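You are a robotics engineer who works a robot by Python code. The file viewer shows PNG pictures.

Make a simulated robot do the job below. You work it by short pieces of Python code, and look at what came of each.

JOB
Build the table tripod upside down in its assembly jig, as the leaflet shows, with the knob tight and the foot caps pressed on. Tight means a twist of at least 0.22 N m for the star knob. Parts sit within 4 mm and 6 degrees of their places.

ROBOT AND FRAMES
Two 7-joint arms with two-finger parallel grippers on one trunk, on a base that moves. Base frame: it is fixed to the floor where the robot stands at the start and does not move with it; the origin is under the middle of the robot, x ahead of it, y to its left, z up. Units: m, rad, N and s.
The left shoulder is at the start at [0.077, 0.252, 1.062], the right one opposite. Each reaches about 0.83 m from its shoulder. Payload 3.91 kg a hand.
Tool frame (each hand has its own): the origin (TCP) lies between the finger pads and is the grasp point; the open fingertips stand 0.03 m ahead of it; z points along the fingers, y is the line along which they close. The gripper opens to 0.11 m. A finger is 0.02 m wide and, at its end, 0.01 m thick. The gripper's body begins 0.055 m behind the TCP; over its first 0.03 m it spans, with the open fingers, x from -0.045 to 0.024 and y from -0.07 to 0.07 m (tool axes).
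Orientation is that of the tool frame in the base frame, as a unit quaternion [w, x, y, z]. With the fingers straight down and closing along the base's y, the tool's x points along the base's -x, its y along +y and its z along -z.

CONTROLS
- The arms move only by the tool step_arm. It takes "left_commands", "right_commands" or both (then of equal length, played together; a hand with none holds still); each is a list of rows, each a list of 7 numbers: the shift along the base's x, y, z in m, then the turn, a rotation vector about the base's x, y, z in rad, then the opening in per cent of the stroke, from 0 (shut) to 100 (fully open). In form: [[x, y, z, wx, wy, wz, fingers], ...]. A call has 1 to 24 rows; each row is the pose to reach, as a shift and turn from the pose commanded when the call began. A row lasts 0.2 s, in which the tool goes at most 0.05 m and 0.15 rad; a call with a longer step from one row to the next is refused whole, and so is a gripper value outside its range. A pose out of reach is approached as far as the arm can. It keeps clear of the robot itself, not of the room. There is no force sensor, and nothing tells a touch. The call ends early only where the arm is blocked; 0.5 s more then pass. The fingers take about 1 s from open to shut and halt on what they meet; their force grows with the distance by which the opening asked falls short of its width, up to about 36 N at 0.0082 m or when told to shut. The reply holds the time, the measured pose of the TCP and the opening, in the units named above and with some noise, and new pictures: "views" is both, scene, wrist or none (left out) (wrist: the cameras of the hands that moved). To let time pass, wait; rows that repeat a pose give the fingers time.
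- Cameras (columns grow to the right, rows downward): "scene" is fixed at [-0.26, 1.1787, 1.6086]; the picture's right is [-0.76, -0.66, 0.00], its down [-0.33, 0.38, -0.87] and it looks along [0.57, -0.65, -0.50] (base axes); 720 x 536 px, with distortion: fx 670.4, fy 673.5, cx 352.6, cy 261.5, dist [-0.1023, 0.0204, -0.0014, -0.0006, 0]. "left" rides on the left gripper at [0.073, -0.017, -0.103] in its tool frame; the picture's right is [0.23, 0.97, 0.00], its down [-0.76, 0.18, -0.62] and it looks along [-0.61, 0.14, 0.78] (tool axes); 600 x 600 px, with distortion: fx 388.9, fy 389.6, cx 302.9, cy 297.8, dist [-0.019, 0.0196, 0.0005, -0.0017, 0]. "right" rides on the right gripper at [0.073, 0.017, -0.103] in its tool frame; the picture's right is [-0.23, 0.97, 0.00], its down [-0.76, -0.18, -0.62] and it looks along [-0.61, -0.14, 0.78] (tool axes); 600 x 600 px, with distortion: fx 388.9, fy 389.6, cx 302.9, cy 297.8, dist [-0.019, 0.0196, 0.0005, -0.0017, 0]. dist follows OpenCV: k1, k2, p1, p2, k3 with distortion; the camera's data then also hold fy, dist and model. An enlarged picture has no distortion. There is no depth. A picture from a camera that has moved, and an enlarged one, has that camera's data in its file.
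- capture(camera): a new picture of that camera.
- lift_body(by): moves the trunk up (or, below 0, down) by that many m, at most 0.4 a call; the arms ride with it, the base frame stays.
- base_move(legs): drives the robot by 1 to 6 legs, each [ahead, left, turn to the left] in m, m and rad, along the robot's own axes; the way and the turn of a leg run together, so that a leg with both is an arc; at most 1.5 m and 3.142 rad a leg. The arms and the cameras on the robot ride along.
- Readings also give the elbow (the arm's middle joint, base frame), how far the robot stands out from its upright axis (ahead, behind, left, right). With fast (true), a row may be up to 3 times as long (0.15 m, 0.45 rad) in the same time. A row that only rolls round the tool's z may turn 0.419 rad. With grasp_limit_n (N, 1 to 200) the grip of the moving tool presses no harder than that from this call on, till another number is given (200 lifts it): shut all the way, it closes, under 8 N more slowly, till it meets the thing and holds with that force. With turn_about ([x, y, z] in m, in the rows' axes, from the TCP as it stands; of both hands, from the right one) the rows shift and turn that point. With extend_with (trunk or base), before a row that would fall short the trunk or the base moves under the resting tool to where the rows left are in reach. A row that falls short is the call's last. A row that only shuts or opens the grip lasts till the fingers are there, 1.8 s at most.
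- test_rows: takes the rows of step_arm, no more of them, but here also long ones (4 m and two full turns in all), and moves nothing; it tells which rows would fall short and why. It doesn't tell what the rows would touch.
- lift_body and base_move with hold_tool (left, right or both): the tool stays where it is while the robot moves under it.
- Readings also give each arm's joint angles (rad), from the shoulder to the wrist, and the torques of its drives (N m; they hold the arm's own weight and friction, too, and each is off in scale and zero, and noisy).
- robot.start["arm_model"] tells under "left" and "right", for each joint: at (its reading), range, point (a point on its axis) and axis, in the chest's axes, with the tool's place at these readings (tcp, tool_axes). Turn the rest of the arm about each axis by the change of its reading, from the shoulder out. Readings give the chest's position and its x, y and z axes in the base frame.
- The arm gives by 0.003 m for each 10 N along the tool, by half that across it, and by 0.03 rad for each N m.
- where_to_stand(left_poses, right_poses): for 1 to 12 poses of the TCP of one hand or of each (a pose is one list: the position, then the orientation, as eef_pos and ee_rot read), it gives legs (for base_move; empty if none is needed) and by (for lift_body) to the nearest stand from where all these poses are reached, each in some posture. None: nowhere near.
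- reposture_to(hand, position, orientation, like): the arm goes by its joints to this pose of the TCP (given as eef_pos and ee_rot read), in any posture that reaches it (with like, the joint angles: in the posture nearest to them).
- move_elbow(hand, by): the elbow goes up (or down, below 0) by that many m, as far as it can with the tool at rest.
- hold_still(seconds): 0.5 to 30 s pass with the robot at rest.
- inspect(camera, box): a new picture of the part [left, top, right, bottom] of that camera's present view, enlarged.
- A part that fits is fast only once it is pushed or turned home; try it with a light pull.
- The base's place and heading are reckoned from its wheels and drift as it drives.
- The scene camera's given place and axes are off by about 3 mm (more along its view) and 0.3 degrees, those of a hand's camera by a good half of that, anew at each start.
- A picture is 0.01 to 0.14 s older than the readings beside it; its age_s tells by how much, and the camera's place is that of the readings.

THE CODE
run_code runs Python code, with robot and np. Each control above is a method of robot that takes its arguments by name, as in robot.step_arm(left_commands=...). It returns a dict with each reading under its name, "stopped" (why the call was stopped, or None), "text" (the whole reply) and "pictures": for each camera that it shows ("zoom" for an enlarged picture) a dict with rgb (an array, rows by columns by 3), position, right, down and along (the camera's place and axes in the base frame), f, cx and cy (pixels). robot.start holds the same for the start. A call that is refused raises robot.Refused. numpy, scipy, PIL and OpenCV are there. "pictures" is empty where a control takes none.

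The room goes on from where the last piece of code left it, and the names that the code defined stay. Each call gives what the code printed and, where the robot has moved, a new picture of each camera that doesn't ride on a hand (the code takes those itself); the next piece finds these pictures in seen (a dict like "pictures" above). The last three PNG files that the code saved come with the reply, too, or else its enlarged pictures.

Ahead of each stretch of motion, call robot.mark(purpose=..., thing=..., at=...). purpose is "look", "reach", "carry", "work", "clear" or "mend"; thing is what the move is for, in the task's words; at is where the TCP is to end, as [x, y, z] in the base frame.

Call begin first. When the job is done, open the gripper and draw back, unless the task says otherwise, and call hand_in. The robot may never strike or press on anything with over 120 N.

Request:
begin()

```text
The code runs in /workdir/runs/start0.
time_s: 0.0
left_eef_pos: [0.3336, 0.3591, 1.0835]
left_ee_rot: [0.0, 0.001, 1.0, 0.0]
left_gripper_width: 0.1101
left_joint angles: [0.623, 2.014, 0.452, 2.183, -0.911, 1.691, -2.396]
left_joint torques: [5.68, 10.1, 7.18, -3.92, 0.09, -0.16, -0.12]
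left_elbow: [0.0939, 0.5463, 1.2172]
right_eef_pos: [0.3635, -0.0302, 1.179]
right_ee_rot: [0.001, 0.0, 1.0, 0.001]
right_gripper_width: 0.11
right_joint angles: [2.609, 0.236, -1.136, 1.667, -1.002, 2.011, -1.475]
right_joint torques: [11.92, 2.34, 8.73, -3.54, -0.08, 0.0, -0.1]
right_elbow: [0.365, -0.3023, 1.2266]
trunk travel left (down, up): [-0.325, 0.189]
robot x, y, heading: [-0.0007, 0.0024, 0.003]
stands out: [0.443, 0.311, 0.627, 0.372]
chest position: [0.0594, 0.0008, 1.073]
chest axes: [[0.8457, 0.0, -0.5337], [0.0, 1.0, 0.0], [0.5337, 0.0, 0.8457]]
at 0 s; pictures: scene
```

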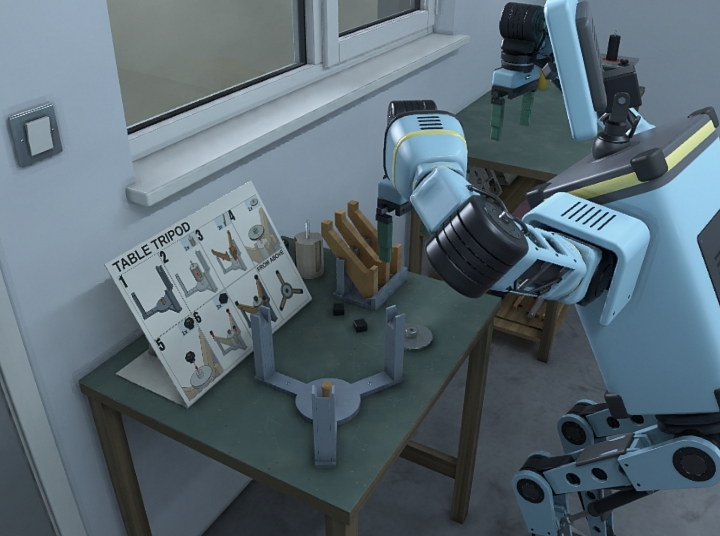

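```python
from PIL import Image
import cv2, json
print(robot.start.keys())
print(robot.start['text'])
print(robot.start['arm_model'])
def save(p,name):
    Image.fromarray(p['rgb']).save(name)
r=robot.inspect(camera='scene',box=[100,175,320,410]); z1=r['pictures']['zoom']; save(z1,'z1.png')
print({k:v for k,v in z1.items() if k!='rgb'}, z1['rgb'].shape)
r=robot.inspect(camera='scene',box=[280,185,450,355]); z2=r['pictures']['zoom']; save(z2,'z2.png')
r=robot.inspect(camera='scene',box=[240,290,430,480]); z3=r['pictures']['zoom']; save(z3,'z3.png')
```

```text
dict_keys(['stopped', 'text', 'time_s', 'left_eef_pos', 'left_ee_rot', 'left_gripper_width', 'left_joint angles', 'left_joint torques', 'left_elbow', 'right_eef_pos', 'right_ee_rot', 'right_gripper_width', 'right_joint angles', 'right_joint torques', 'right_elbow', 'trunk travel left (down, up)', 'robot x, y, heading', 'stands out', 'chest position', 'chest axes', 'pictures', 'arm_model'])
time_s: 0.0
left_eef_pos: [0.3336, 0.3591, 1.0835]
left_ee_rot: [0.0, 0.001, 1.0, 0.0]
left_gripper_width: 0.1101
left_joint angles: [0.623, 2.014, 0.452, 2.183, -0.911, 1.691, -2.396]
left_joint torques: [5.68, 10.1, 7.18, -3.92, 0.09, -0.16, -0.12]
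left_elbow: [0.0939, 0.5463, 1.2172]
right_eef_pos: [0.3635, -0.0302, 1.179]
right_ee_rot: [0.001, 0.0, 1.0, 0.001]
right_gripper_width: 0.11
right_joint angles: [2.609, 0.236, -1.136, 1.667, -1.002, 2.011, -1.475]
right_joint torques: [11.92, 2.34, 8.73, -3.54, -0.08, 0.0, -0.1]
right_elbow: [0.365, -0.3023, 1.2266]
trunk travel left (down, up): [-0.325, 0.189]
robot x, y, heading: [-0.0007, 0.0024, 0.003]
stands out: [0.443, 0.311, 0.627, 0.372]
chest position: [0.0594, 0.0008, 1.073]
chest axes: [[0.8457, 0.0, -0.5337], [0.0, 1.0, 0.0], [0.5337, 0.0, 0.8457]]
{'left': {'at': [0.62378, 2.01394, 0.45221, 2.18358, -0.91141, 1.69175, -2.39651], 'range': [[-1.15192, 2.96706], [-0.40143, 2.56563], [-2.56563, 2.56563], [0.03491, 2.51327], [-2.86234, 2.86234], [-2.00713, 2.00713], [-3.00197, 3.00197]], 'point': [[0.02, 0.182, 0.0], [0.02, 0.252, 0.0], [-0.005, 0.3422, 0.0347], [-0.0484, 0.547, 0.1412], [0.0084, 0.4998, 0.2127], [0.1239, 0.3593, 0.3154], [0.1532, 0.3593, 0.2689]], 'axis': [[0.0, -1.0, 0.0], [0.8117, 0.0, 0.5841], [0.2505, -0.9034, -0.348], [0.8293, 0.3857, -0.4043], [-0.5526, 0.6729, -0.4917], [0.5732, 0.7352, 0.3619], [-0.5339, 0.0001, 0.8455]], 'slides': [False, False, False, False, False, False, False], 'tcp': [0.2253, 0.3592, 0.1547], 'tool_axes': [[-0.8455, -0.0002, -0.5339], [-0.0001, 1.0, -0.0002], [0.5339, -0.0001, -0.8455]]}, 'right': {'at': [2.60909, 0.23579, -1.13673, 1.66696, -1.00269, 2.00992, -1.47533], 'range': [[-1.15192, 2.96706], [-0.40143, 2.56563], [-2.56563, 2.56563], [0.03491, 2.51327], [-2.86234, 2.86234], [-2.00713, 2.00713], [-3.00197, 3.00197]], 'point': [[0.02, -0.182, 0.0], [0.02, -0.252, 0.0], [0.0693, -0.2753, 0.0836], [0.1767, -0.3033, 0.2907], [0.1611, -0.2192, 0.3477], [0.0983, -0.0311, 0.4132], [0.1277, -0.031, 0.3668]], 'axis':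 [[0.0, -1.0, 0.0], [0.8615, 0.0, -0.5078], [0.4937, -0.2336, 0.8377], [-0.8315, -0.4089, 0.3761], [-0.3009, 0.9005, 0.3139], [-0.841, -0.0954, -0.5325], [0.5348, 0.001, -0.8449]], 'slides': [False, False, False, False, False, False, False], 'tcp': [0.1999, -0.0309, 0.2527], 'tool_axes': [[-0.8449, 0.0, -0.5348], [-0.0006, 1.0, 0.0009], [0.5348, 0.001, -0.8449]]}}
{'position': array([-0.26  ,  1.1787,  1.6086]), 'right': array([-0.7554, -0.6553,  0.    ]), 'down': array([-0.3273,  0.3774, -0.8663]), 'along': array([ 0.5676, -0.6544, -0.4996]), 'f': 1519.5, 'cx': 688.7, 'cy': 197.8, 'age_s': 0.056} (540, 720, 3)
at 0 s; pictures: z1.png, z2.png, z3.png
```

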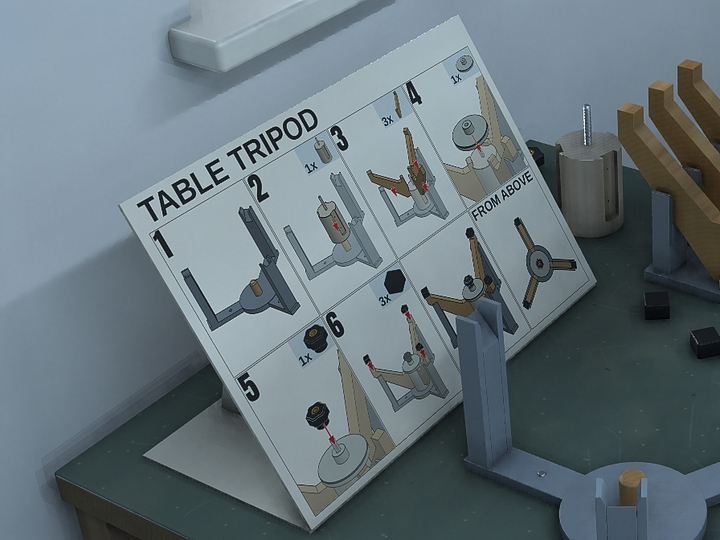

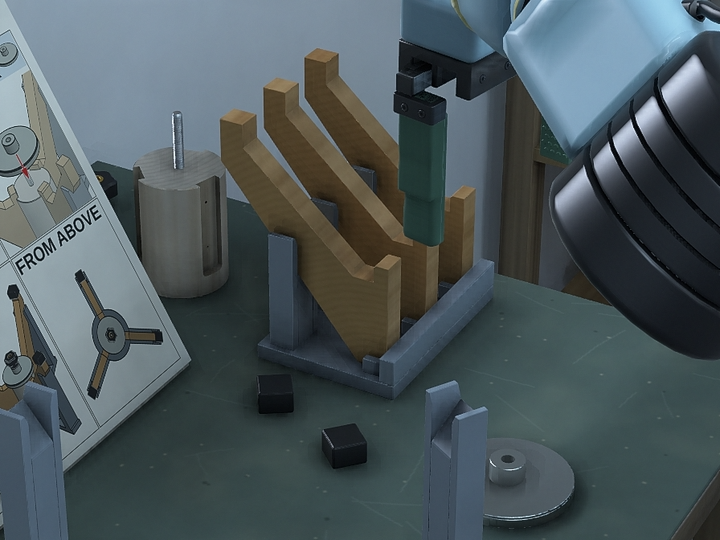

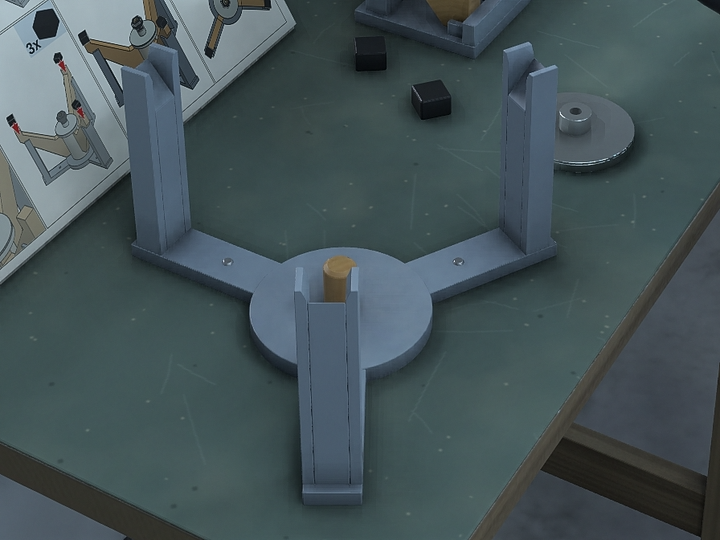

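```python
for i,b in enumerate([[130,220,250,340],[190,190,310,310],[140,300,260,420]]):
    r=robot.inspect(camera='scene',box=b); save(r['pictures']['zoom'],f'z{i+1}.png')
```

```text
at 0 s; pictures: z1.png, z2.png, z3.png
```

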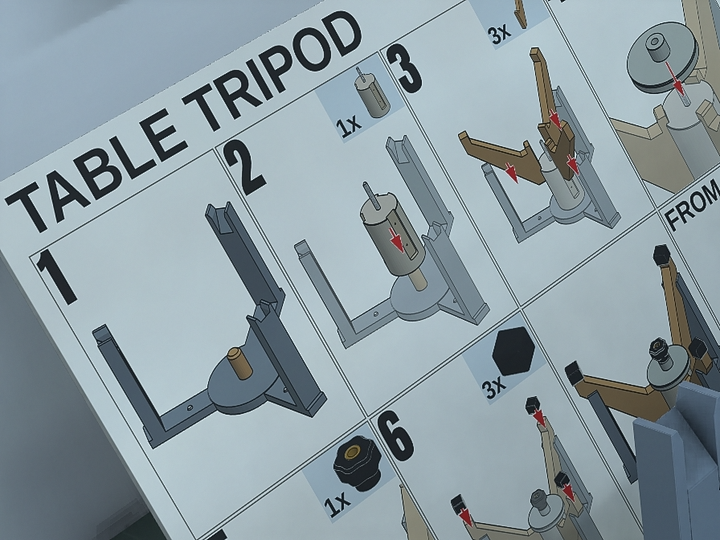

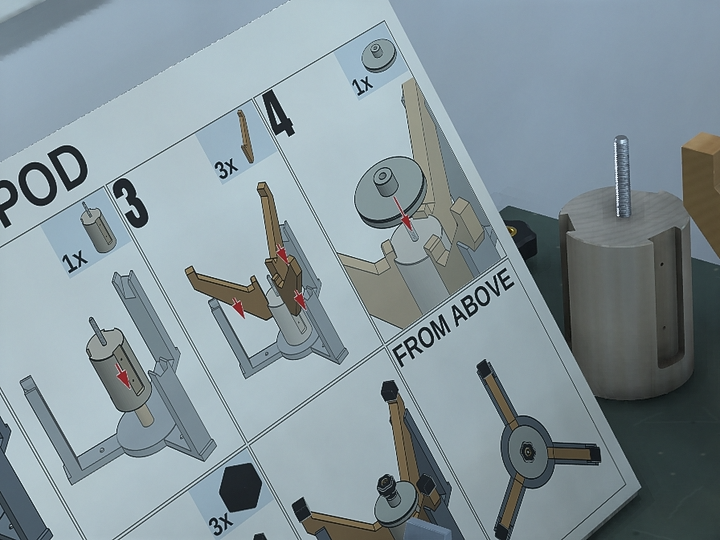

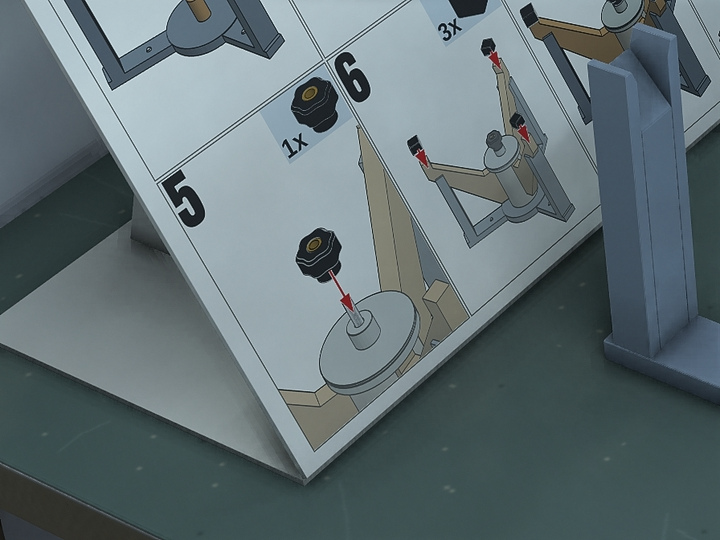

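```python
L0=robot.capture(camera='left')['pictures']['left']; save(L0,'l0.png')
R0=robot.capture(camera='right')['pictures']['right']; save(R0,'r0.png')
S0=robot.capture(camera='scene')['pictures']['scene']
for p in (L0,R0,S0): print({k:v for k,v in p.items() if k!='rgb'})
```

```text
{'position': array([0.2592, 0.3423, 1.1864]), 'right': array([-0.2284,  0.9736,  0.    ]), 'down': array([0.7612, 0.1785, 0.6235]), 'along': array([ 0.607 ,  0.1425, -0.7818]), 'f': 388.9, 'cx': 302.9, 'cy': 297.8, 'fy': 389.6, 'dist': array([-0.019 ,  0.0196,  0.0005, -0.0017,  0.    ]), 'model': 'radial', 'age_s': 0.031}
{'position': array([ 0.2912, -0.0139,  1.2829]), 'right': array([0.2265, 0.9741, 0.0013]), 'down': array([ 0.7606, -0.1777,  0.6244]), 'along': array([ 0.6084, -0.1404, -0.7811]), 'f': 388.9, 'cx': 302.9, 'cy': 297.8, 'fy': 389.6, 'dist': array([-0.019 ,  0.0196,  0.0005, -0.0017,  0.    ]), 'model': 'radial', 'age_s': 0.027}
{'position': array([-0.26  ,  1.1787,  1.6086]), 'right': array([-0.7554, -0.6553,  0.    ]), 'down': array([-0.3273,  0.3774, -0.8663]), 'along': array([ 0.5676, -0.6544, -0.4996]), 'f': 670.4, 'cx': 352.6, 'cy': 261.5, 'fy': 673.5, 'dist': array([-0.1023,  0.0204, -0.0014, -0.0006,  0.    ]), 'model': 'radial', 'age_s': 0.056}
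at 0 s; pictures: l0.png, r0.png
```

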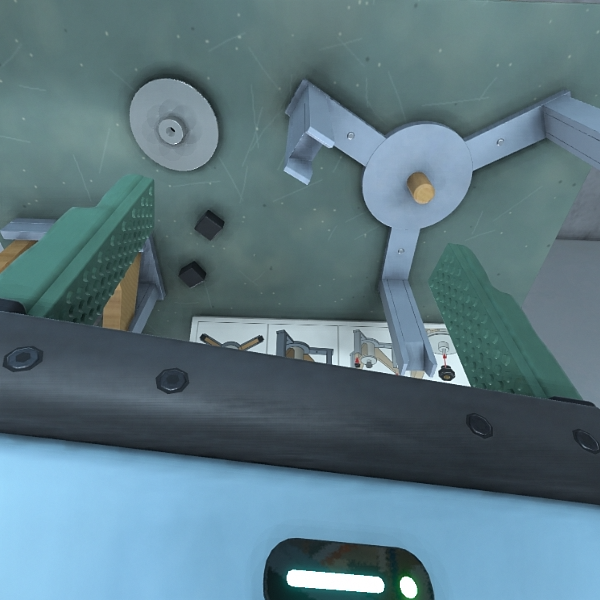

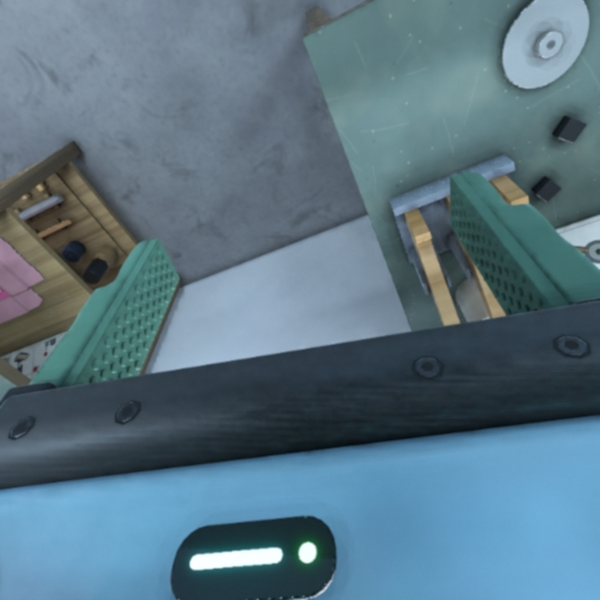

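```python
def ray(p,u,v):
    f=p['f']; fy=p.get('fy',f)
    if 'dist' in p and p['dist'] is not None:
        K=np.array([[f,0,p['cx']],[0,fy,p['cy']],[0,0,1.]])
        x,y=cv2.undistortPoints(np.array([[[u,v]]],float),K,np.array(p['dist'],float))[0,0]
    else:
        x,y=(u-p['cx'])/f,(v-p['cy'])/fy
    d=np.array(p['along'])+x*np.array(p['right'])+y*np.array(p['down'])
    return np.array(p['position'],float), d/np.linalg.norm(d)
def proj(p,P):
    P=np.atleast_2d(np.array(P,float))-np.array(p['position'])
    c=np.stack([P@np.array(p['right']),P@np.array(p['down']),P@np.array(p['along'])],1)
    f=p['f']; fy=p.get('fy',f)
    K=np.array([[f,0,p['cx']],[0,fy,p['cy']],[0,0,1.]])
    d=np.array(p['dist'],float) if 'dist' in p and p['dist'] is not None else np.zeros(5)
    return cv2.projectPoints(c,np.zeros(3),np.zeros(3),K,d)[0][:,0]
def onz(p,u,v,z):
    o,d=ray(p,u,v); return o+d*(z-o[2])/d[2]
def tri(*obs):
    A=np.zeros((3,3));b=np.zeros(3)
    rs=[ray(*o) for o in obs]
    for o,d in rs:
        M=np.eye(3)-np.outer(d,d);A+=M;b+=M@o
    X=np.linalg.solve(A,b)
    return X,[float(np.round(np.linalg.norm((np.eye(3)-np.outer(d,d))@(X-o)),4)) for o,d in rs]
def zoom(cam,box,name):
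    p=robot.inspect(camera=cam,box=box)['pictures']['zoom']; save(p,name); return p
np.set_printoptions(precision=4,suppress=True)
Lj=zoom('left',[270,60,600,390],'a.png')
Ld=zoom('left',[100,60,340,300],'b.png')
Rr=zoom('right',[370,130,600,360],'c.png')
```

```text
at 0 s; pictures: a.png, b.png, c.png
```

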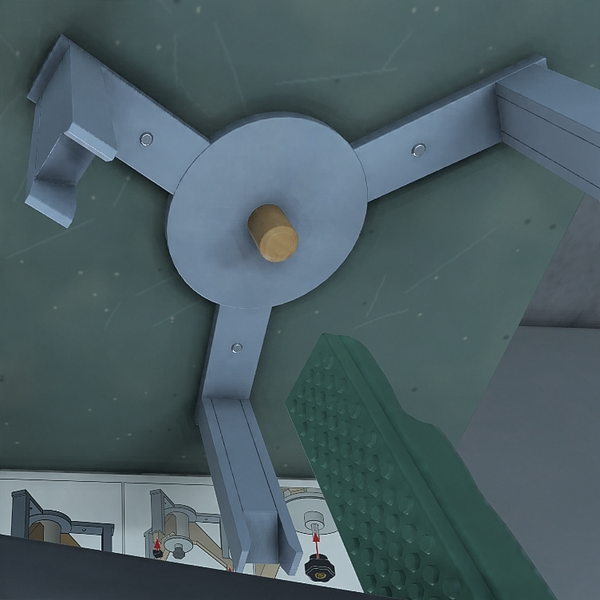

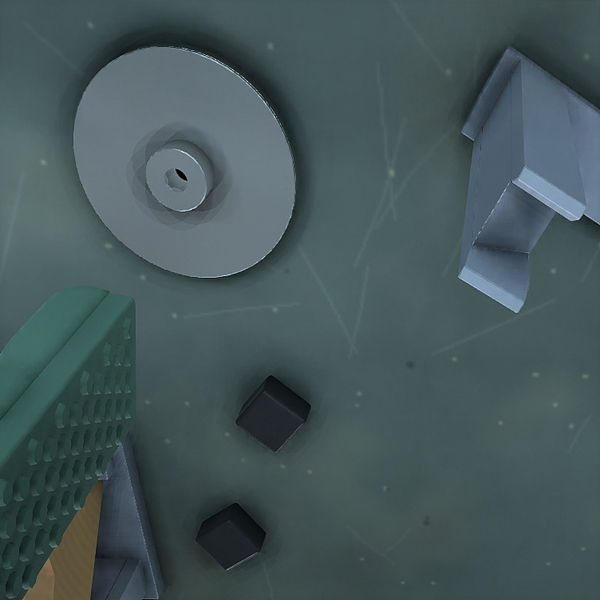

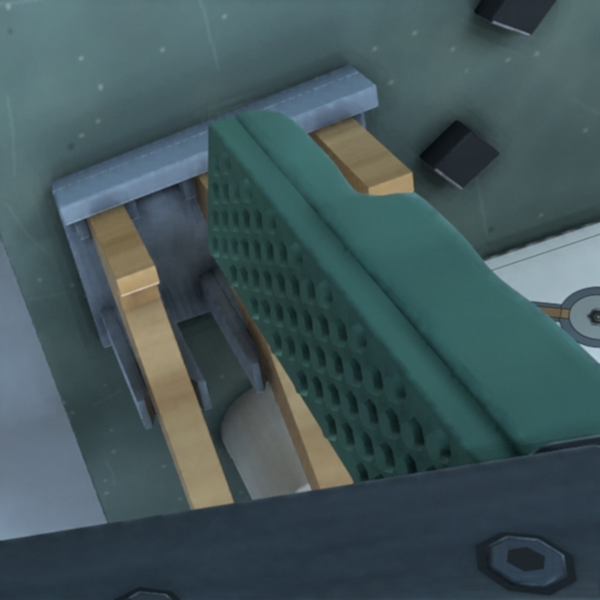

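```python
Sa=zoom('scene',[270,200,390,290],'a.png')
Sb=zoom('scene',[315,255,435,345],'b.png')
Sc=zoom('scene',[270,360,390,450],'c.png')
print(Sa['rgb'].shape)
```

```text
(540, 720, 3)
at 0 s; pictures: a.png, b.png, c.png
```

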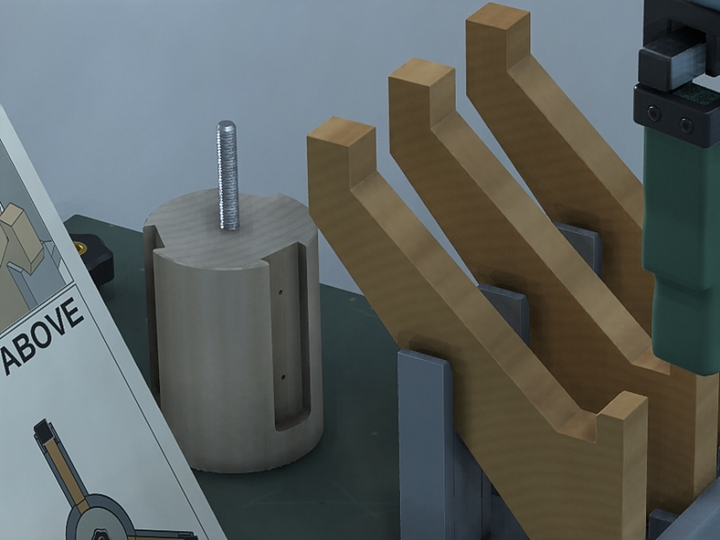

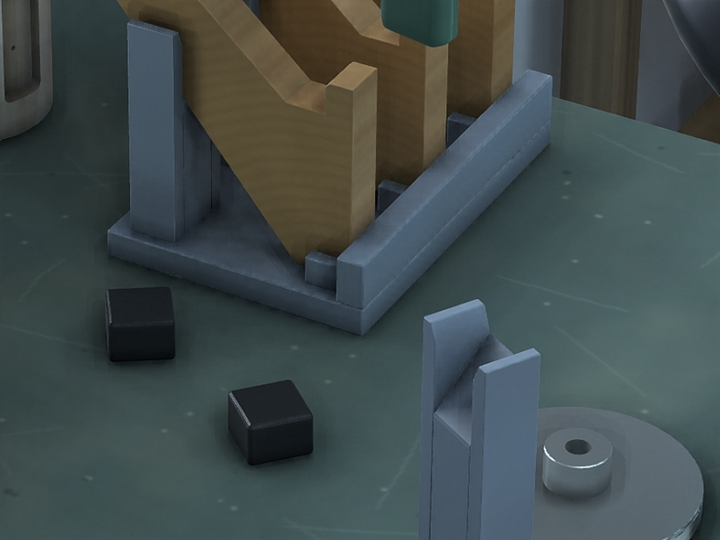

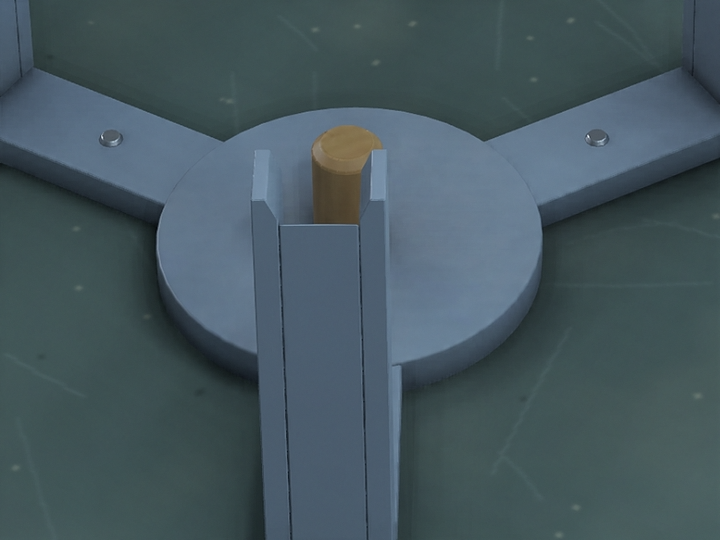

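```python
print('rivet far',tri((Sc,110,135),(Lj,237,348)))
print('rivet right',tri((Sc,597,135),(Lj,146,139)))
print('peg top',tri((Sc,348,143),(Lj,280,245)))
print('disc hole',tri((Sb,578,446),(Ld,176,180)))
print('cap1',tri((Sb,270,402),(Ld,277,424)))
print('cap2',tri((Sb,140,305),(Ld,235,545)))
```

```text
rivet far (array([0.4769, 0.5173, 0.7783]), [0.0005, 0.0005])
rivet right (array([0.3602, 0.4155, 0.7781]), [0.0012, 0.0012])
peg top (array([0.3891, 0.4999, 0.8129]), [0.001, 0.001])
disc hole (array([0.393 , 0.2414, 0.7911]), [0.0017, 0.0017])
cap1 (array([0.4923, 0.2889, 0.7895]), [0.0014, 0.0014])
cap2 (array([0.566 , 0.2745, 0.7906]), [0.0005, 0.0005])
at 0 s; pictures: none, as the robot has not moved
```

```python
def ortho(p,z,x0,x1,y0,y1,res=0.001):
    # rows: x from far to near ; cols: y from left to right
    xs=np.arange(x1,x0,-res); ys=np.arange(y1,y0,-res)
    X,Y=np.meshgrid(xs,ys,indexing='ij')
    P=np.stack([X.ravel(),Y.ravel(),np.full(X.size,z)],1)
    Q=P-np.array(p['position'])
    c=np.stack([Q@np.array(p['right']),Q@np.array(p['down']),Q@np.array(p['along'])],1)
    x=c[:,0]/c[:,2];y=c[:,1]/c[:,2]
    if 'dist' in p and p['dist'] is not None:
        k1,k2,p1,p2,k3=p['dist'];r2=x*x+y*y;g=1+k1*r2+k2*r2*r2
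        x,y=x*g+2*p1*x*y+p2*(r2+2*x*x),y*g+p1*(r2+2*y*y)+2*p2*x*y
    u=(p['f']*x+p['cx']).reshape(X.shape).astype(np.float32);v=(p.get('fy',p['f'])*y+p['cy']).reshape(X.shape).astype(np.float32)
    u[(c[:,2]<0.01).reshape(X.shape)]=-10
    return cv2.remap(p['rgb'],u,v,cv2.INTER_CUBIC)
def grid(im,x0,x1,y0,y1,res,step=0.05):
    im=im.copy()
    for x in np.arange(np.ceil(x0/step)*step,x1,step):
        r=int(round((x1-x)/res)); cv2.line(im,(0,r),(im.shape[1],r),(255,255,0),1); cv2.putText(im,f'{x:.2f}',(0,r-2),0,0.35,(255,255,255),1)
    for y in np.arange(np.ceil(y0/step)*step,y1,step):
        c=int(round((y1-y)/res)); cv2.line(im,(c,0),(c,im.shape[0]),(255,255,0),1); cv2.putText(im,f'{y:.2f}',(c+2,10),0,0.35,(255,255,255),1)
    return im
B=(0.15,0.95,-0.05,0.85)
for n,p in (('a',S0),('b',L0),('c',R0)):
    Image.fromarray(grid(ortho(p,0.768,*B),*B,0.001,0.1)).save(n+'.png')
```

```text
at 0 s; pictures: a.png, b.png, c.png
```

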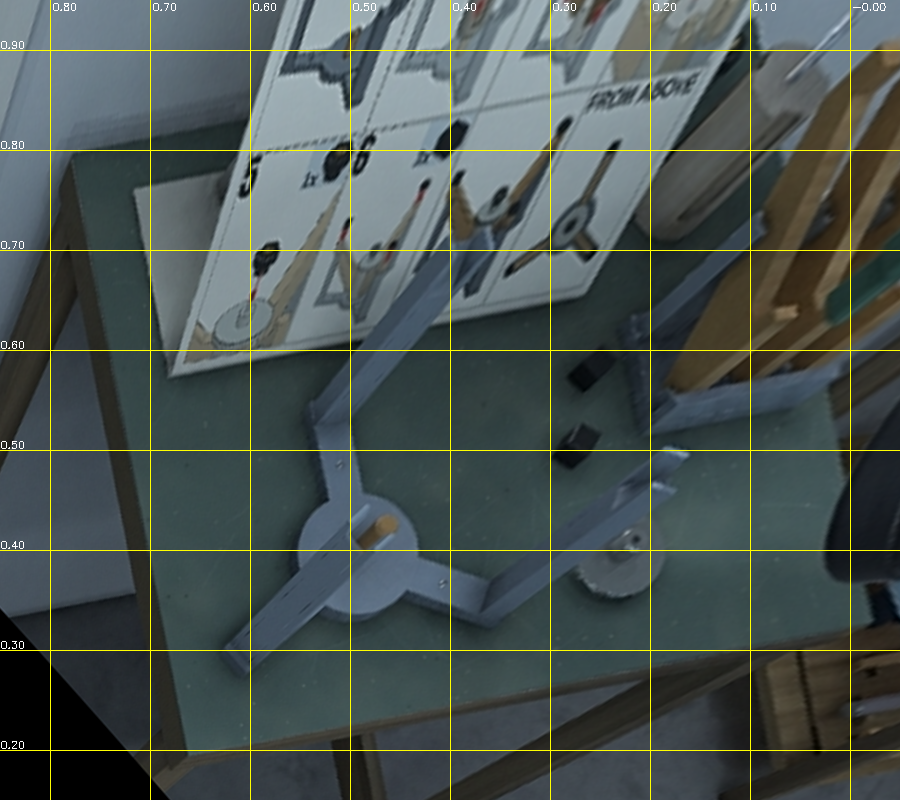

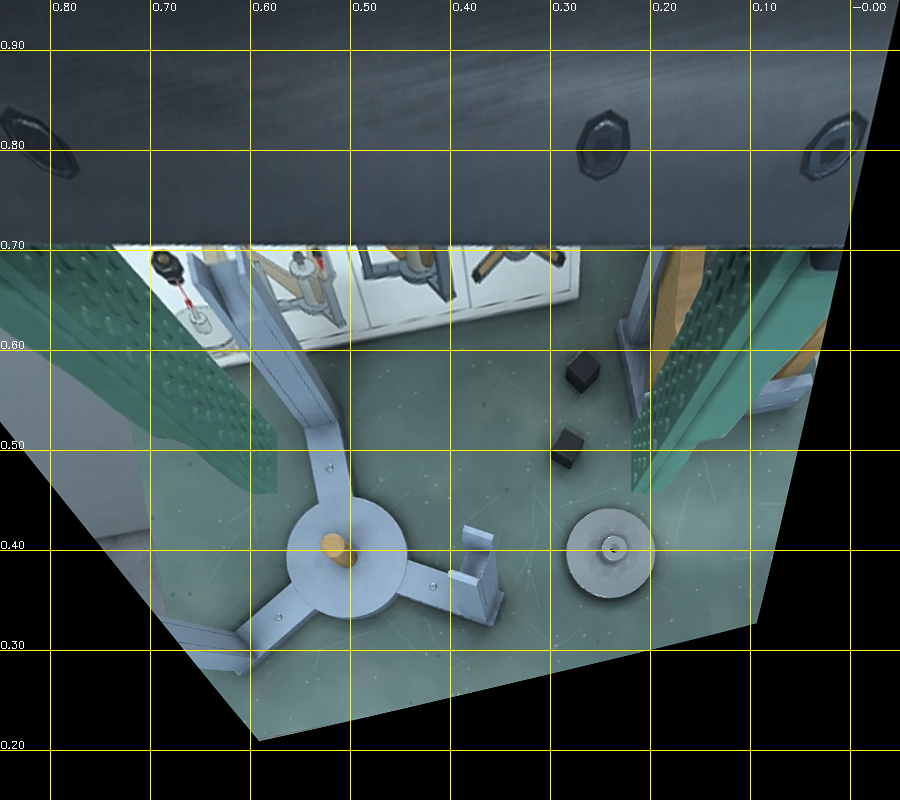

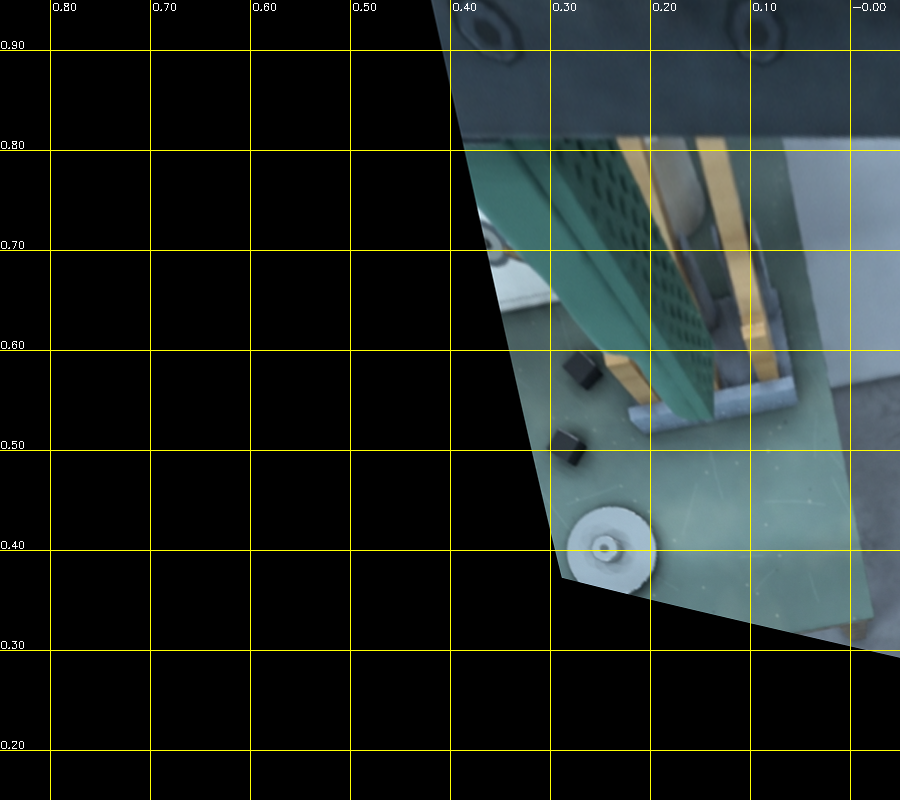

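```python
def up(p,box,name,k=2):
    x0,y0,x1,y1=box
    im=cv2.resize(p['rgb'][y0:y1,x0:x1],None,fx=k,fy=k,interpolation=cv2.INTER_CUBIC)
    im=np.clip(255*(im/255.)**0.7,0,255).astype(np.uint8)
    st=20 if k>=3 else 50
    for x in range((x0//st+1)*st,x1,st):
        c=int((x-x0+0.5)*k-0.5); cv2.line(im,(c,0),(c,8),(255,255,0),1); cv2.putText(im,str(x),(c-10,20),0,0.35,(255,255,0),1)
    for y in range((y0//st+1)*st,y1,st):
        c=int((y-y0+0.5)*k-0.5); cv2.line(im,(0,c),(8,c),(255,255,0),1); cv2.putText(im,str(y),(10,c+4),0,0.35,(255,255,0),1)
    Image.fromarray(im).save(name)
up(Sa,[40,100,360,490],'a.png',2)
Sd=zoom('scene',[300,190,460,310],'b.png')
Se=zoom('scene',[110,10,490,295],'c.png')
```

```text
at 0 s; pictures: a.png, b.png, c.png
```

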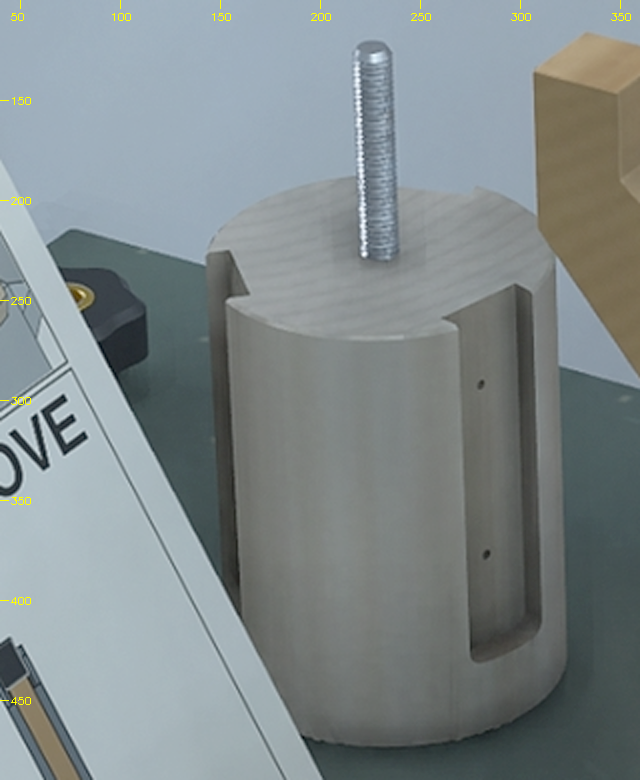

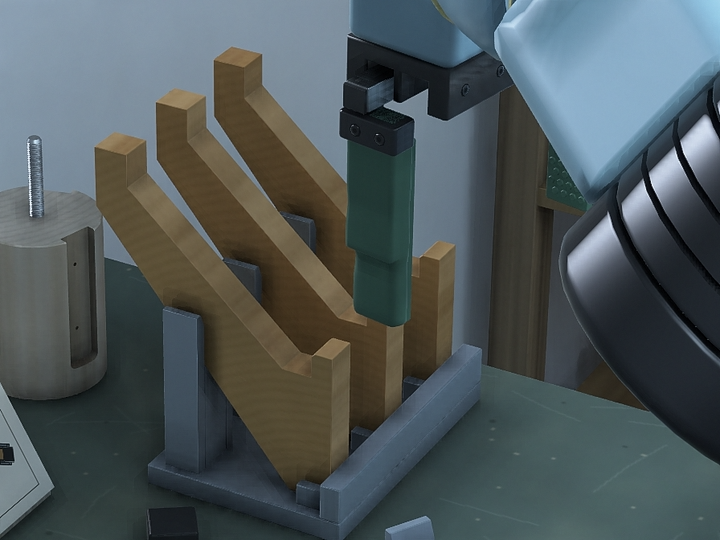

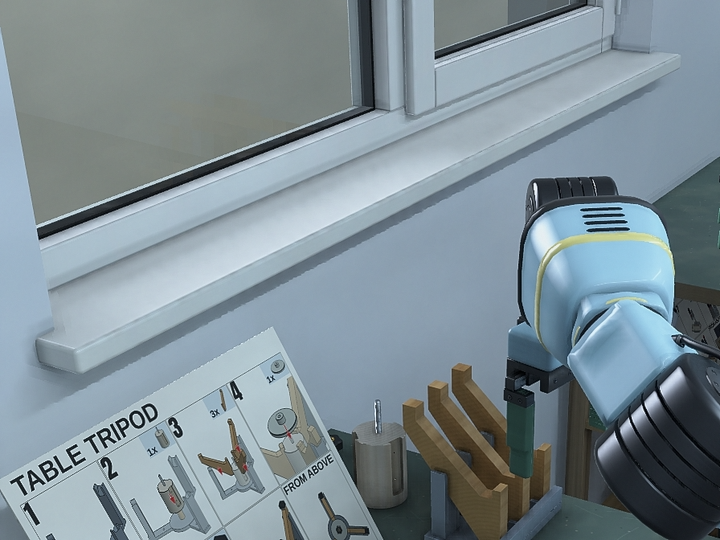

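```python
Sf=zoom('scene',[220,295,340,385],'a.png')
Sg=zoom('scene',[330,298,450,388],'b.png')
Sh=zoom('scene',[265,385,385,475],'c.png')
```

```text
at 0 s; pictures: a.png, b.png, c.png
```

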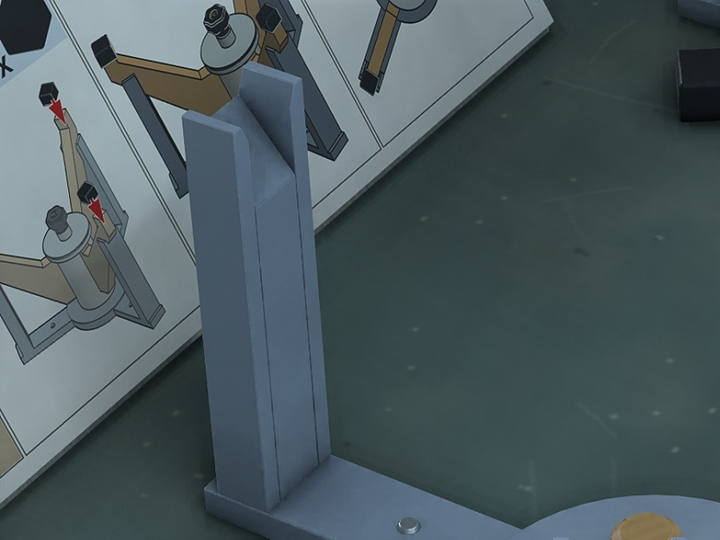

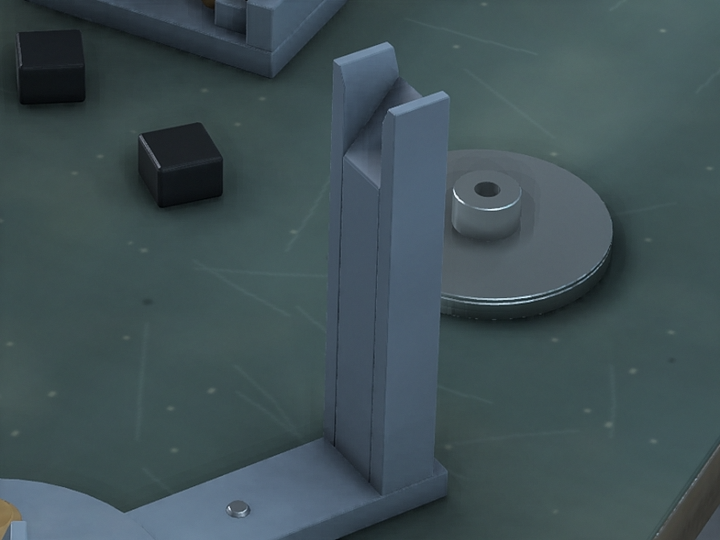

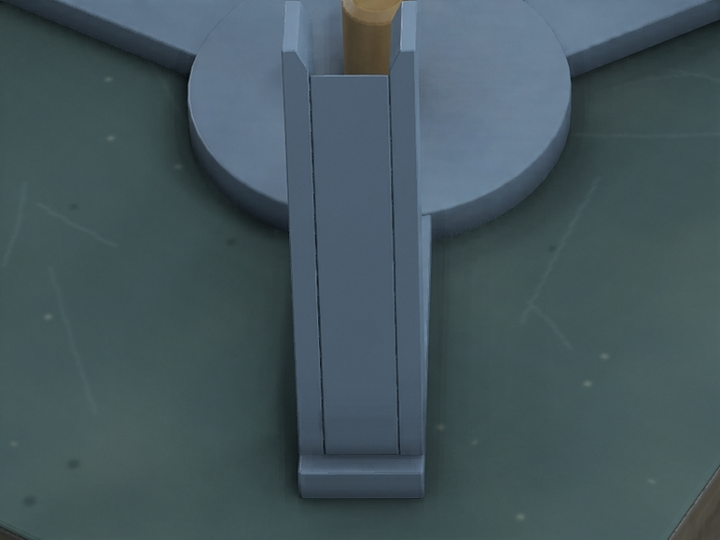

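```python
Lf=zoom('left',[345,240,485,380],'a.png')
Lg=zoom('left',[260,70,390,200],'b.png')
Lh=zoom('left',[450,50,600,200],'c.png')
```

```text
at 0 s; pictures: a.png, b.png, c.png
```

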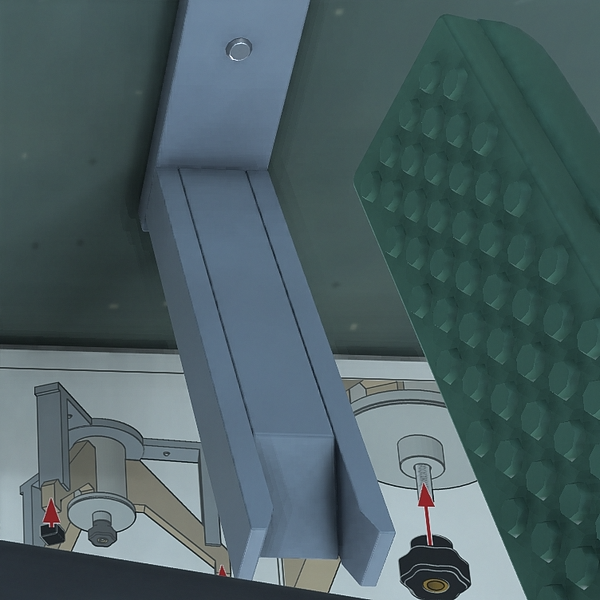

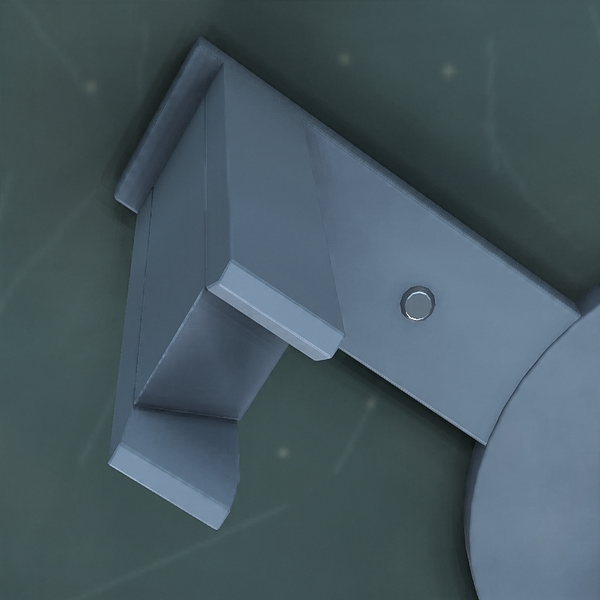

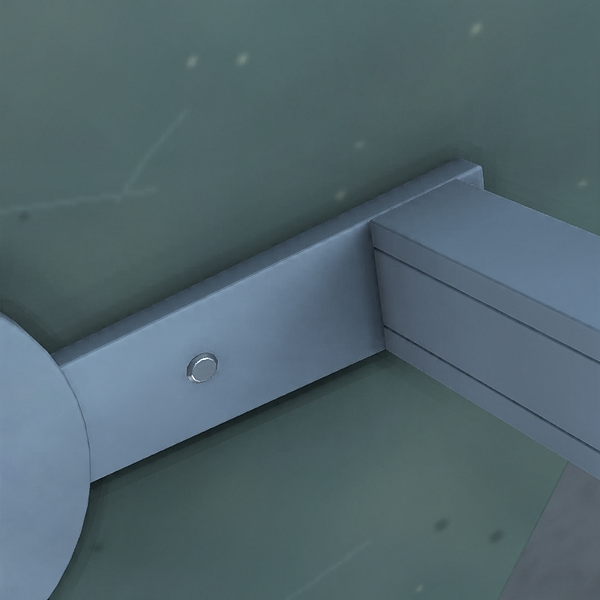

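```python
from scipy import ndimage as ndi
from scipy.optimize import least_squares
from scipy.spatial.transform import Rotation as Rot
def specks(p,z=0.768,thr=7):
    im=p['rgb'].astype(np.float32)
    dist=np.linalg.norm(onz(p,im.shape[1]/2,im.shape[0]/2,z)-p['position'])
    s=max(1.0,0.0011*p['f']/dist)
    g=(im[...,0]+im[...,1])/2
    d=cv2.GaussianBlur(g,(0,0),s)-cv2.GaussianBlur(g,(0,0),2.5*s)
    bg=cv2.GaussianBlur(im,(0,0),3*s)
    green=(bg[...,1]>bg[...,0]+8)&(bg[...,1]>bg[...,2]+0)&(bg[...,1]<bg[...,0]+32)
    med=cv2.medianBlur(p['rgb'],2*int(4*s)+1).astype(np.float32).mean(2)
    gr=np.hypot(ndi.sobel(med,0),ndi.sobel(med,1)); ok=ndi.maximum_filter(gr,int(8*s))<30
    mx=(d==ndi.maximum_filter(d,int(6*s)))&(d>thr)&green&ok
    out=[]
    for v,u in zip(*np.nonzero(mx)):
        if 3<u<im.shape[1]-4 and 3<v<im.shape[0]-4:
            du=0.5*(d[v,u-1]-d[v,u+1])/(d[v,u-1]-2*d[v,u]+d[v,u+1]);dv=0.5*(d[v-1,u]-d[v+1,u])/(d[v-1,u]-2*d[v,u]+d[v+1,u])
            out.append((u+du,v+dv,*onz(p,u+du,v+dv,z)[:2]))
    return np.array(out).reshape(-1,4)
Li=zoom('left',[0,0,200,200],'a.png'); Lk=zoom('left',[170,0,370,200],'a.png'); Ll=zoom('left',[200,150,400,350],'a.png'); Lm=zoom('left',[360,0,560,200],'a.png')
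Ri=zoom('right',[300,0,520,220],'b.png'); Rk=zoom('right',[400,0,600,220],'c.png')
Si=zoom('scene',[390,270,510,360],'x.png'); Sj=zoom('scene',[360,340,480,430],'x.png'); Sk=zoom('scene',[180,385,300,475],'x.png'); Sl=zoom('scene',[280,300,400,390],'x.png')
import os; os.remove('x.png')
SP={}
for n in 'Sb Sc Sf Sg Sh Si Sj Sk Sl Li Lk Ll Lm Lg Lh Ld Ri Rk'.split():
    SP[n]=specks(globals()[n],thr=2.5); print(n,len(SP[n]),end='; ')
im=np.zeros((900,1500,3),np.uint8)
for n,s in SP.items():
    c={'S':(255,80,80),'L':(80,255,80),'R':(100,150,255)}[n[0]]
    for q in s: cv2.circle(im,(int((0.74-q[3])*2000),int((0.65-q[2])*2000)),3,c,1)
Image.fromarray(im).save('d.png')
```

```text
Sb 4; Sc 2; Sf 10; Sg 9; Sh 2; Si 7; Sj 17; Sk 4; Sl 10; Li 10; Lk 12; Ll 23; Lm 3; Lg 2; Lh 1; Ld 73; Ri 25; Rk 26;
at 0 s; pictures: b.png, c.png, d.png
```

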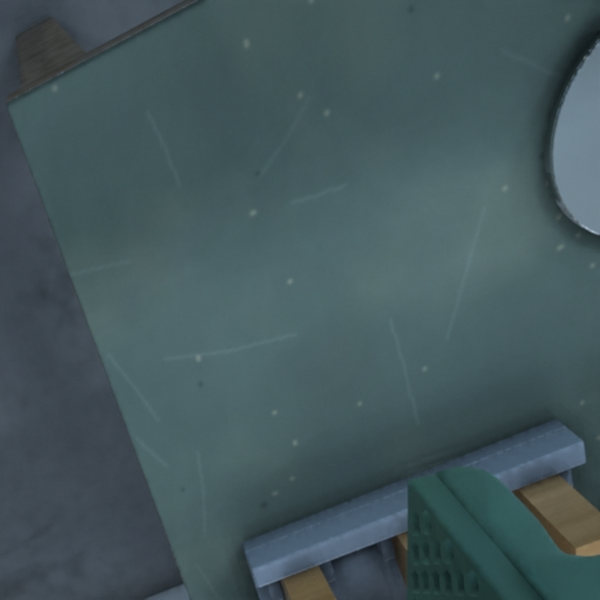

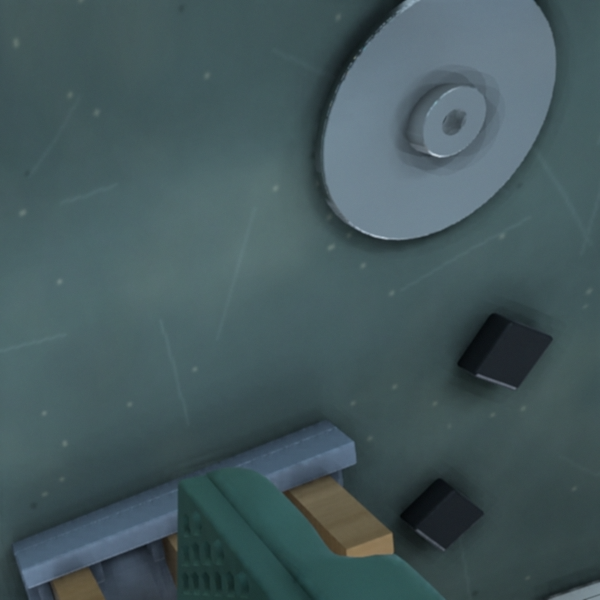

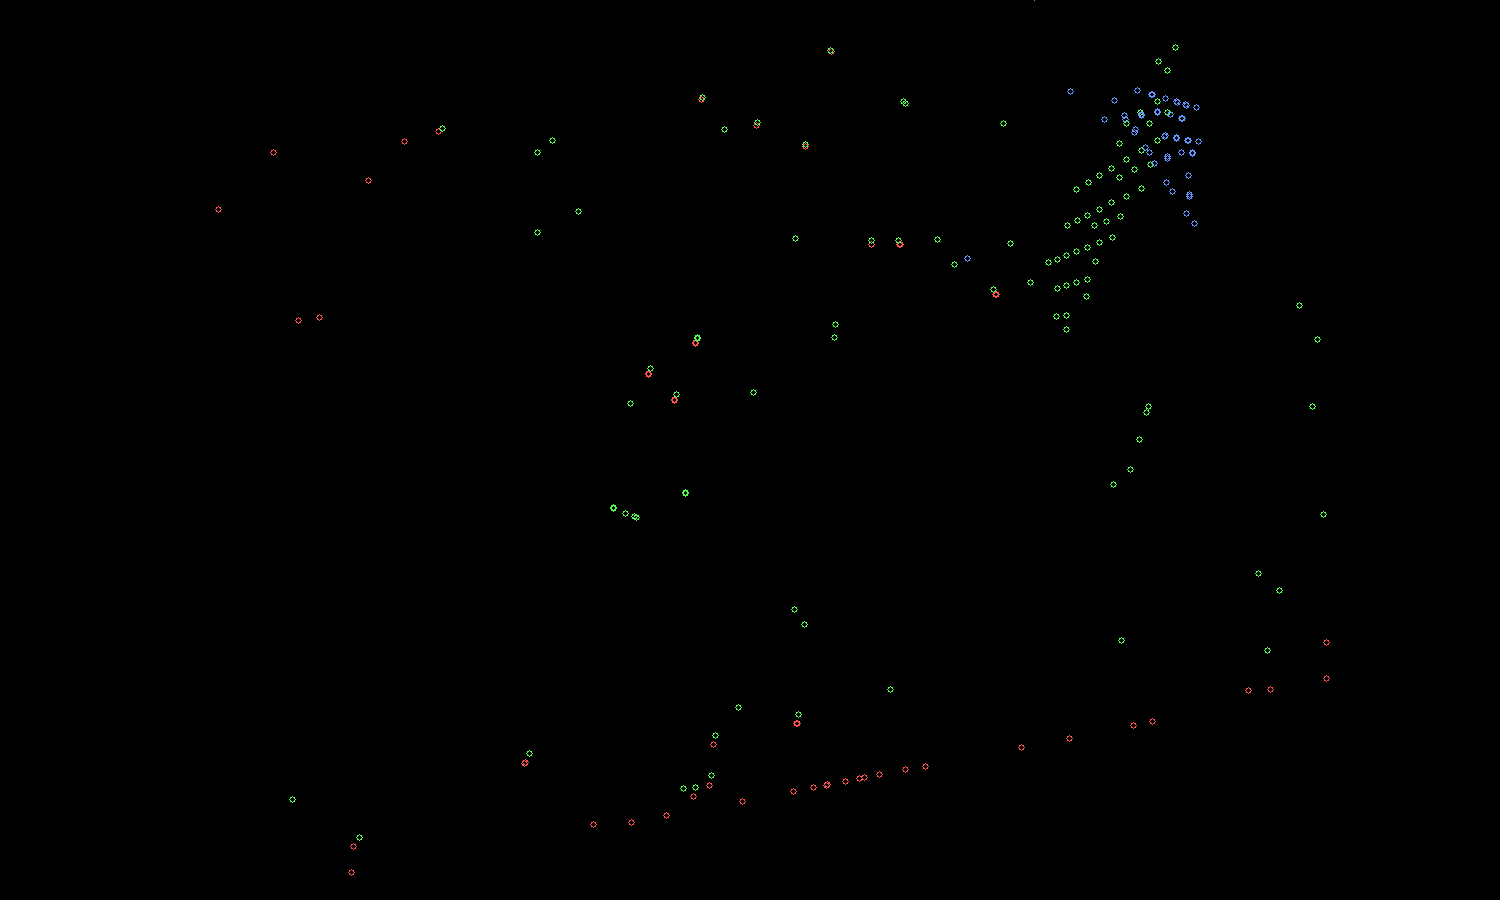

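```python
def q2R(q): return Rot.from_quat([q[1],q[2],q[3],q[0]]).as_matrix()
def R2q(R):
    q=Rot.from_matrix(R).as_quat(); return [q[3],q[0],q[1],q[2]]
def camR(p): 
    M=np.stack([p['right'],p['down'],p['along']],1); U,_,Vt=np.linalg.svd(M); return U@Vt
MOUNT={}
rd={}
for h in ('left','right'):
    Ps=[];Rs=[];mp=[];mR=[]
    for i in range(10):
        r=robot.capture(camera=h); p=r['pictures'][h]
        R=q2R(r[h+'_ee_rot']); P=np.array(r[h+'_eef_pos'])
        Ps.append(p['position']);Rs.append(camR(p)); mp.append(R.T@(p['position']-P)); mR.append(R.T@camR(p))
        if i<3: print(r[h+'_eef_pos'],r[h+'_ee_rot'],p['position'],p['along'])
    MOUNT[h]=(np.mean(mp,0),Rot.from_matrix(mR).mean().as_matrix())
    rd[h]=(np.mean(Ps,0),Rot.from_matrix(Rs).mean().as_matrix())
    print(h,MOUNT[h],np.std(mp,0),np.std(Ps,0),np.std((Rot.from_matrix(Rs)*Rot.from_matrix(rd[h][1]).inv()).as_rotvec(),0))
print(r['time_s'])
```

```text
Traceback (most recent call last):
  File "code12", line 13, in <module>
    R=q2R(r[h+'_ee_rot']); P=np.array(r[h+'_eef_pos'])
          ~^^^^^^^^^^^^^
KeyError: 'left_ee_rot'
at 0 s; pictures: none, as the robot has not moved
```

```python
r=robot.capture(camera='left'); print(r.keys()); print(r['text'])
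for h in ('left','right'):
  for i in range(3):
    p=robot.capture(camera=h)['pictures'][h]; print(p['position'],p['right'],p['down'],p['along'])
print(Lj['position'],Lg['position'],Lj['along'],Lg['along'])
print([m for m in dir(robot) if not m.startswith('_')])
```

```text
dict_keys(['stopped', 'text', 'taken', 'pictures'])
taken
[0.2592 0.3423 1.1864] [-0.2284  0.9736  0.    ] [0.7612 0.1785 0.6235] [ 0.607   0.1425 -0.7818]
[0.2592 0.3423 1.1864] [-0.2284  0.9736  0.    ] [0.7612 0.1785 0.6235] [ 0.607   0.1425 -0.7818]
[0.2592 0.3423 1.1864] [-0.2284  0.9736  0.    ] [0.7612 0.1785 0.6235] [ 0.607   0.1425 -0.7818]
[ 0.2912 -0.0139  1.2829] [0.2265 0.9741 0.0013] [ 0.7606 -0.1777  0.6244] [ 0.6084 -0.1404 -0.7811]
[ 0.2912 -0.0139  1.2829] [0.2265 0.9741 0.0013] [ 0.7606 -0.1777  0.6244] [ 0.6084 -0.1404 -0.7811]
[ 0.2912 -0.0139  1.2829] [0.2265 0.9741 0.0013] [ 0.7606 -0.1777  0.6244] [ 0.6084 -0.1404 -0.7811]
[0.2592 0.3423 1.1864] [0.2592 0.3423 1.1864] [ 0.607   0.1425 -0.7818] [ 0.607   0.1425 -0.7818]
['Refused', 'start']
at 0 s; pictures: none, as the robot has not moved
```

```python
def norm_xy(p,u,v):
    f=p['f']; fy=p.get('fy',f)
    if p.get('dist') is not None:
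        K=np.array([[f,0,p['cx']],[0,fy,p['cy']],[0,0,1.]])
        return cv2.undistortPoints(np.array([[[u,v]]],float),K,np.array(p['dist'],float))[0,0]
    return np.array([(u-p['cx'])/f,(v-p['cy'])/fy])
def specks(p,z=0.768,thr=1.3):
    im=p['rgb'].astype(np.float32)
    dist=np.linalg.norm(onz(p,im.shape[1]/2,im.shape[0]/2,z)-p['position'])
    s=max(1.0,0.0008*p['f']/dist)
    g=(im[...,0]+im[...,1])/2
    d=cv2.GaussianBlur(g,(0,0),s)-cv2.GaussianBlur(g,(0,0),2.5*s)
    bg=cv2.GaussianBlur(im,(0,0),3*s)
    green=(bg[...,1]>bg[...,0]*1.08)&(bg[...,1]>bg[...,2]-3)&(bg[...,1]<bg[...,0]*1.42)
    med=cv2.medianBlur(p['rgb'],min(2*int(4*s)+1,99)).astype(np.float32).mean(2)
    gr=np.hypot(ndi.sobel(med,0),ndi.sobel(med,1)); ok=ndi.maximum_filter(gr,int(8*s))<25
    mx=(d==ndi.maximum_filter(d,int(6*s)))&(d>thr)&green&ok
    out=[]; k=int(round(1.5*s))
    for v,u in zip(*np.nonzero(mx)):
        if 3*k<u<im.shape[1]-3*k and 3*k<v<im.shape[0]-3*k:
            hxx=d[v,u-k]-2*d[v,u]+d[v,u+k];hyy=d[v-k,u]-2*d[v,u]+d[v+k,u];hxy=(d[v+k,u+k]+d[v-k,u-k]-d[v+k,u-k]-d[v-k,u+k])/4
            if (hxx*hyy-hxy**2)/(hxx+hyy)**2<0.15: continue
            du=0.5*(d[v,u-1]-d[v,u+1])/(d[v,u-1]-2*d[v,u]+d[v,u+1]);dv=0.5*(d[v-1,u]-d[v+1,u])/(d[v-1,u]-2*d[v,u]+d[v+1,u])
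            out.append((u+du,v+dv,*onz(p,u+du,v+dv,z)[:2]))
    return np.array(out).reshape(-1,4)
for n in 'Sb Sc Sf Sg Sh Si Sj Sk Sl Li Lk Ll Lm Lg Lh Ld Ri Rk'.split():
    SP[n]=specks(globals()[n]); print(n,len(SP[n]),end='; ')
im=np.zeros((900,1500,3),np.uint8)
for n,s in SP.items():
    c={'S':(255,80,80),'L':(80,255,80),'R':(100,150,255)}[n[0]]
    for q in s: cv2.circle(im,(int((0.74-q[3])*2000),int((0.65-q[2])*2000)),3,c,1)
Image.fromarray(im).save('d.png')
```

```text
Sb 66; Sc 73; Sf 42; Sg 81; Sh 67; Si 67; Sj 109; Sk 35; Sl 76; Li 49; Lk 96; Ll 115; Lm 67; Lg 42; Lh 47; Ld 137; Ri 48; Rk 76;
at 0 s; pictures: d.png
```

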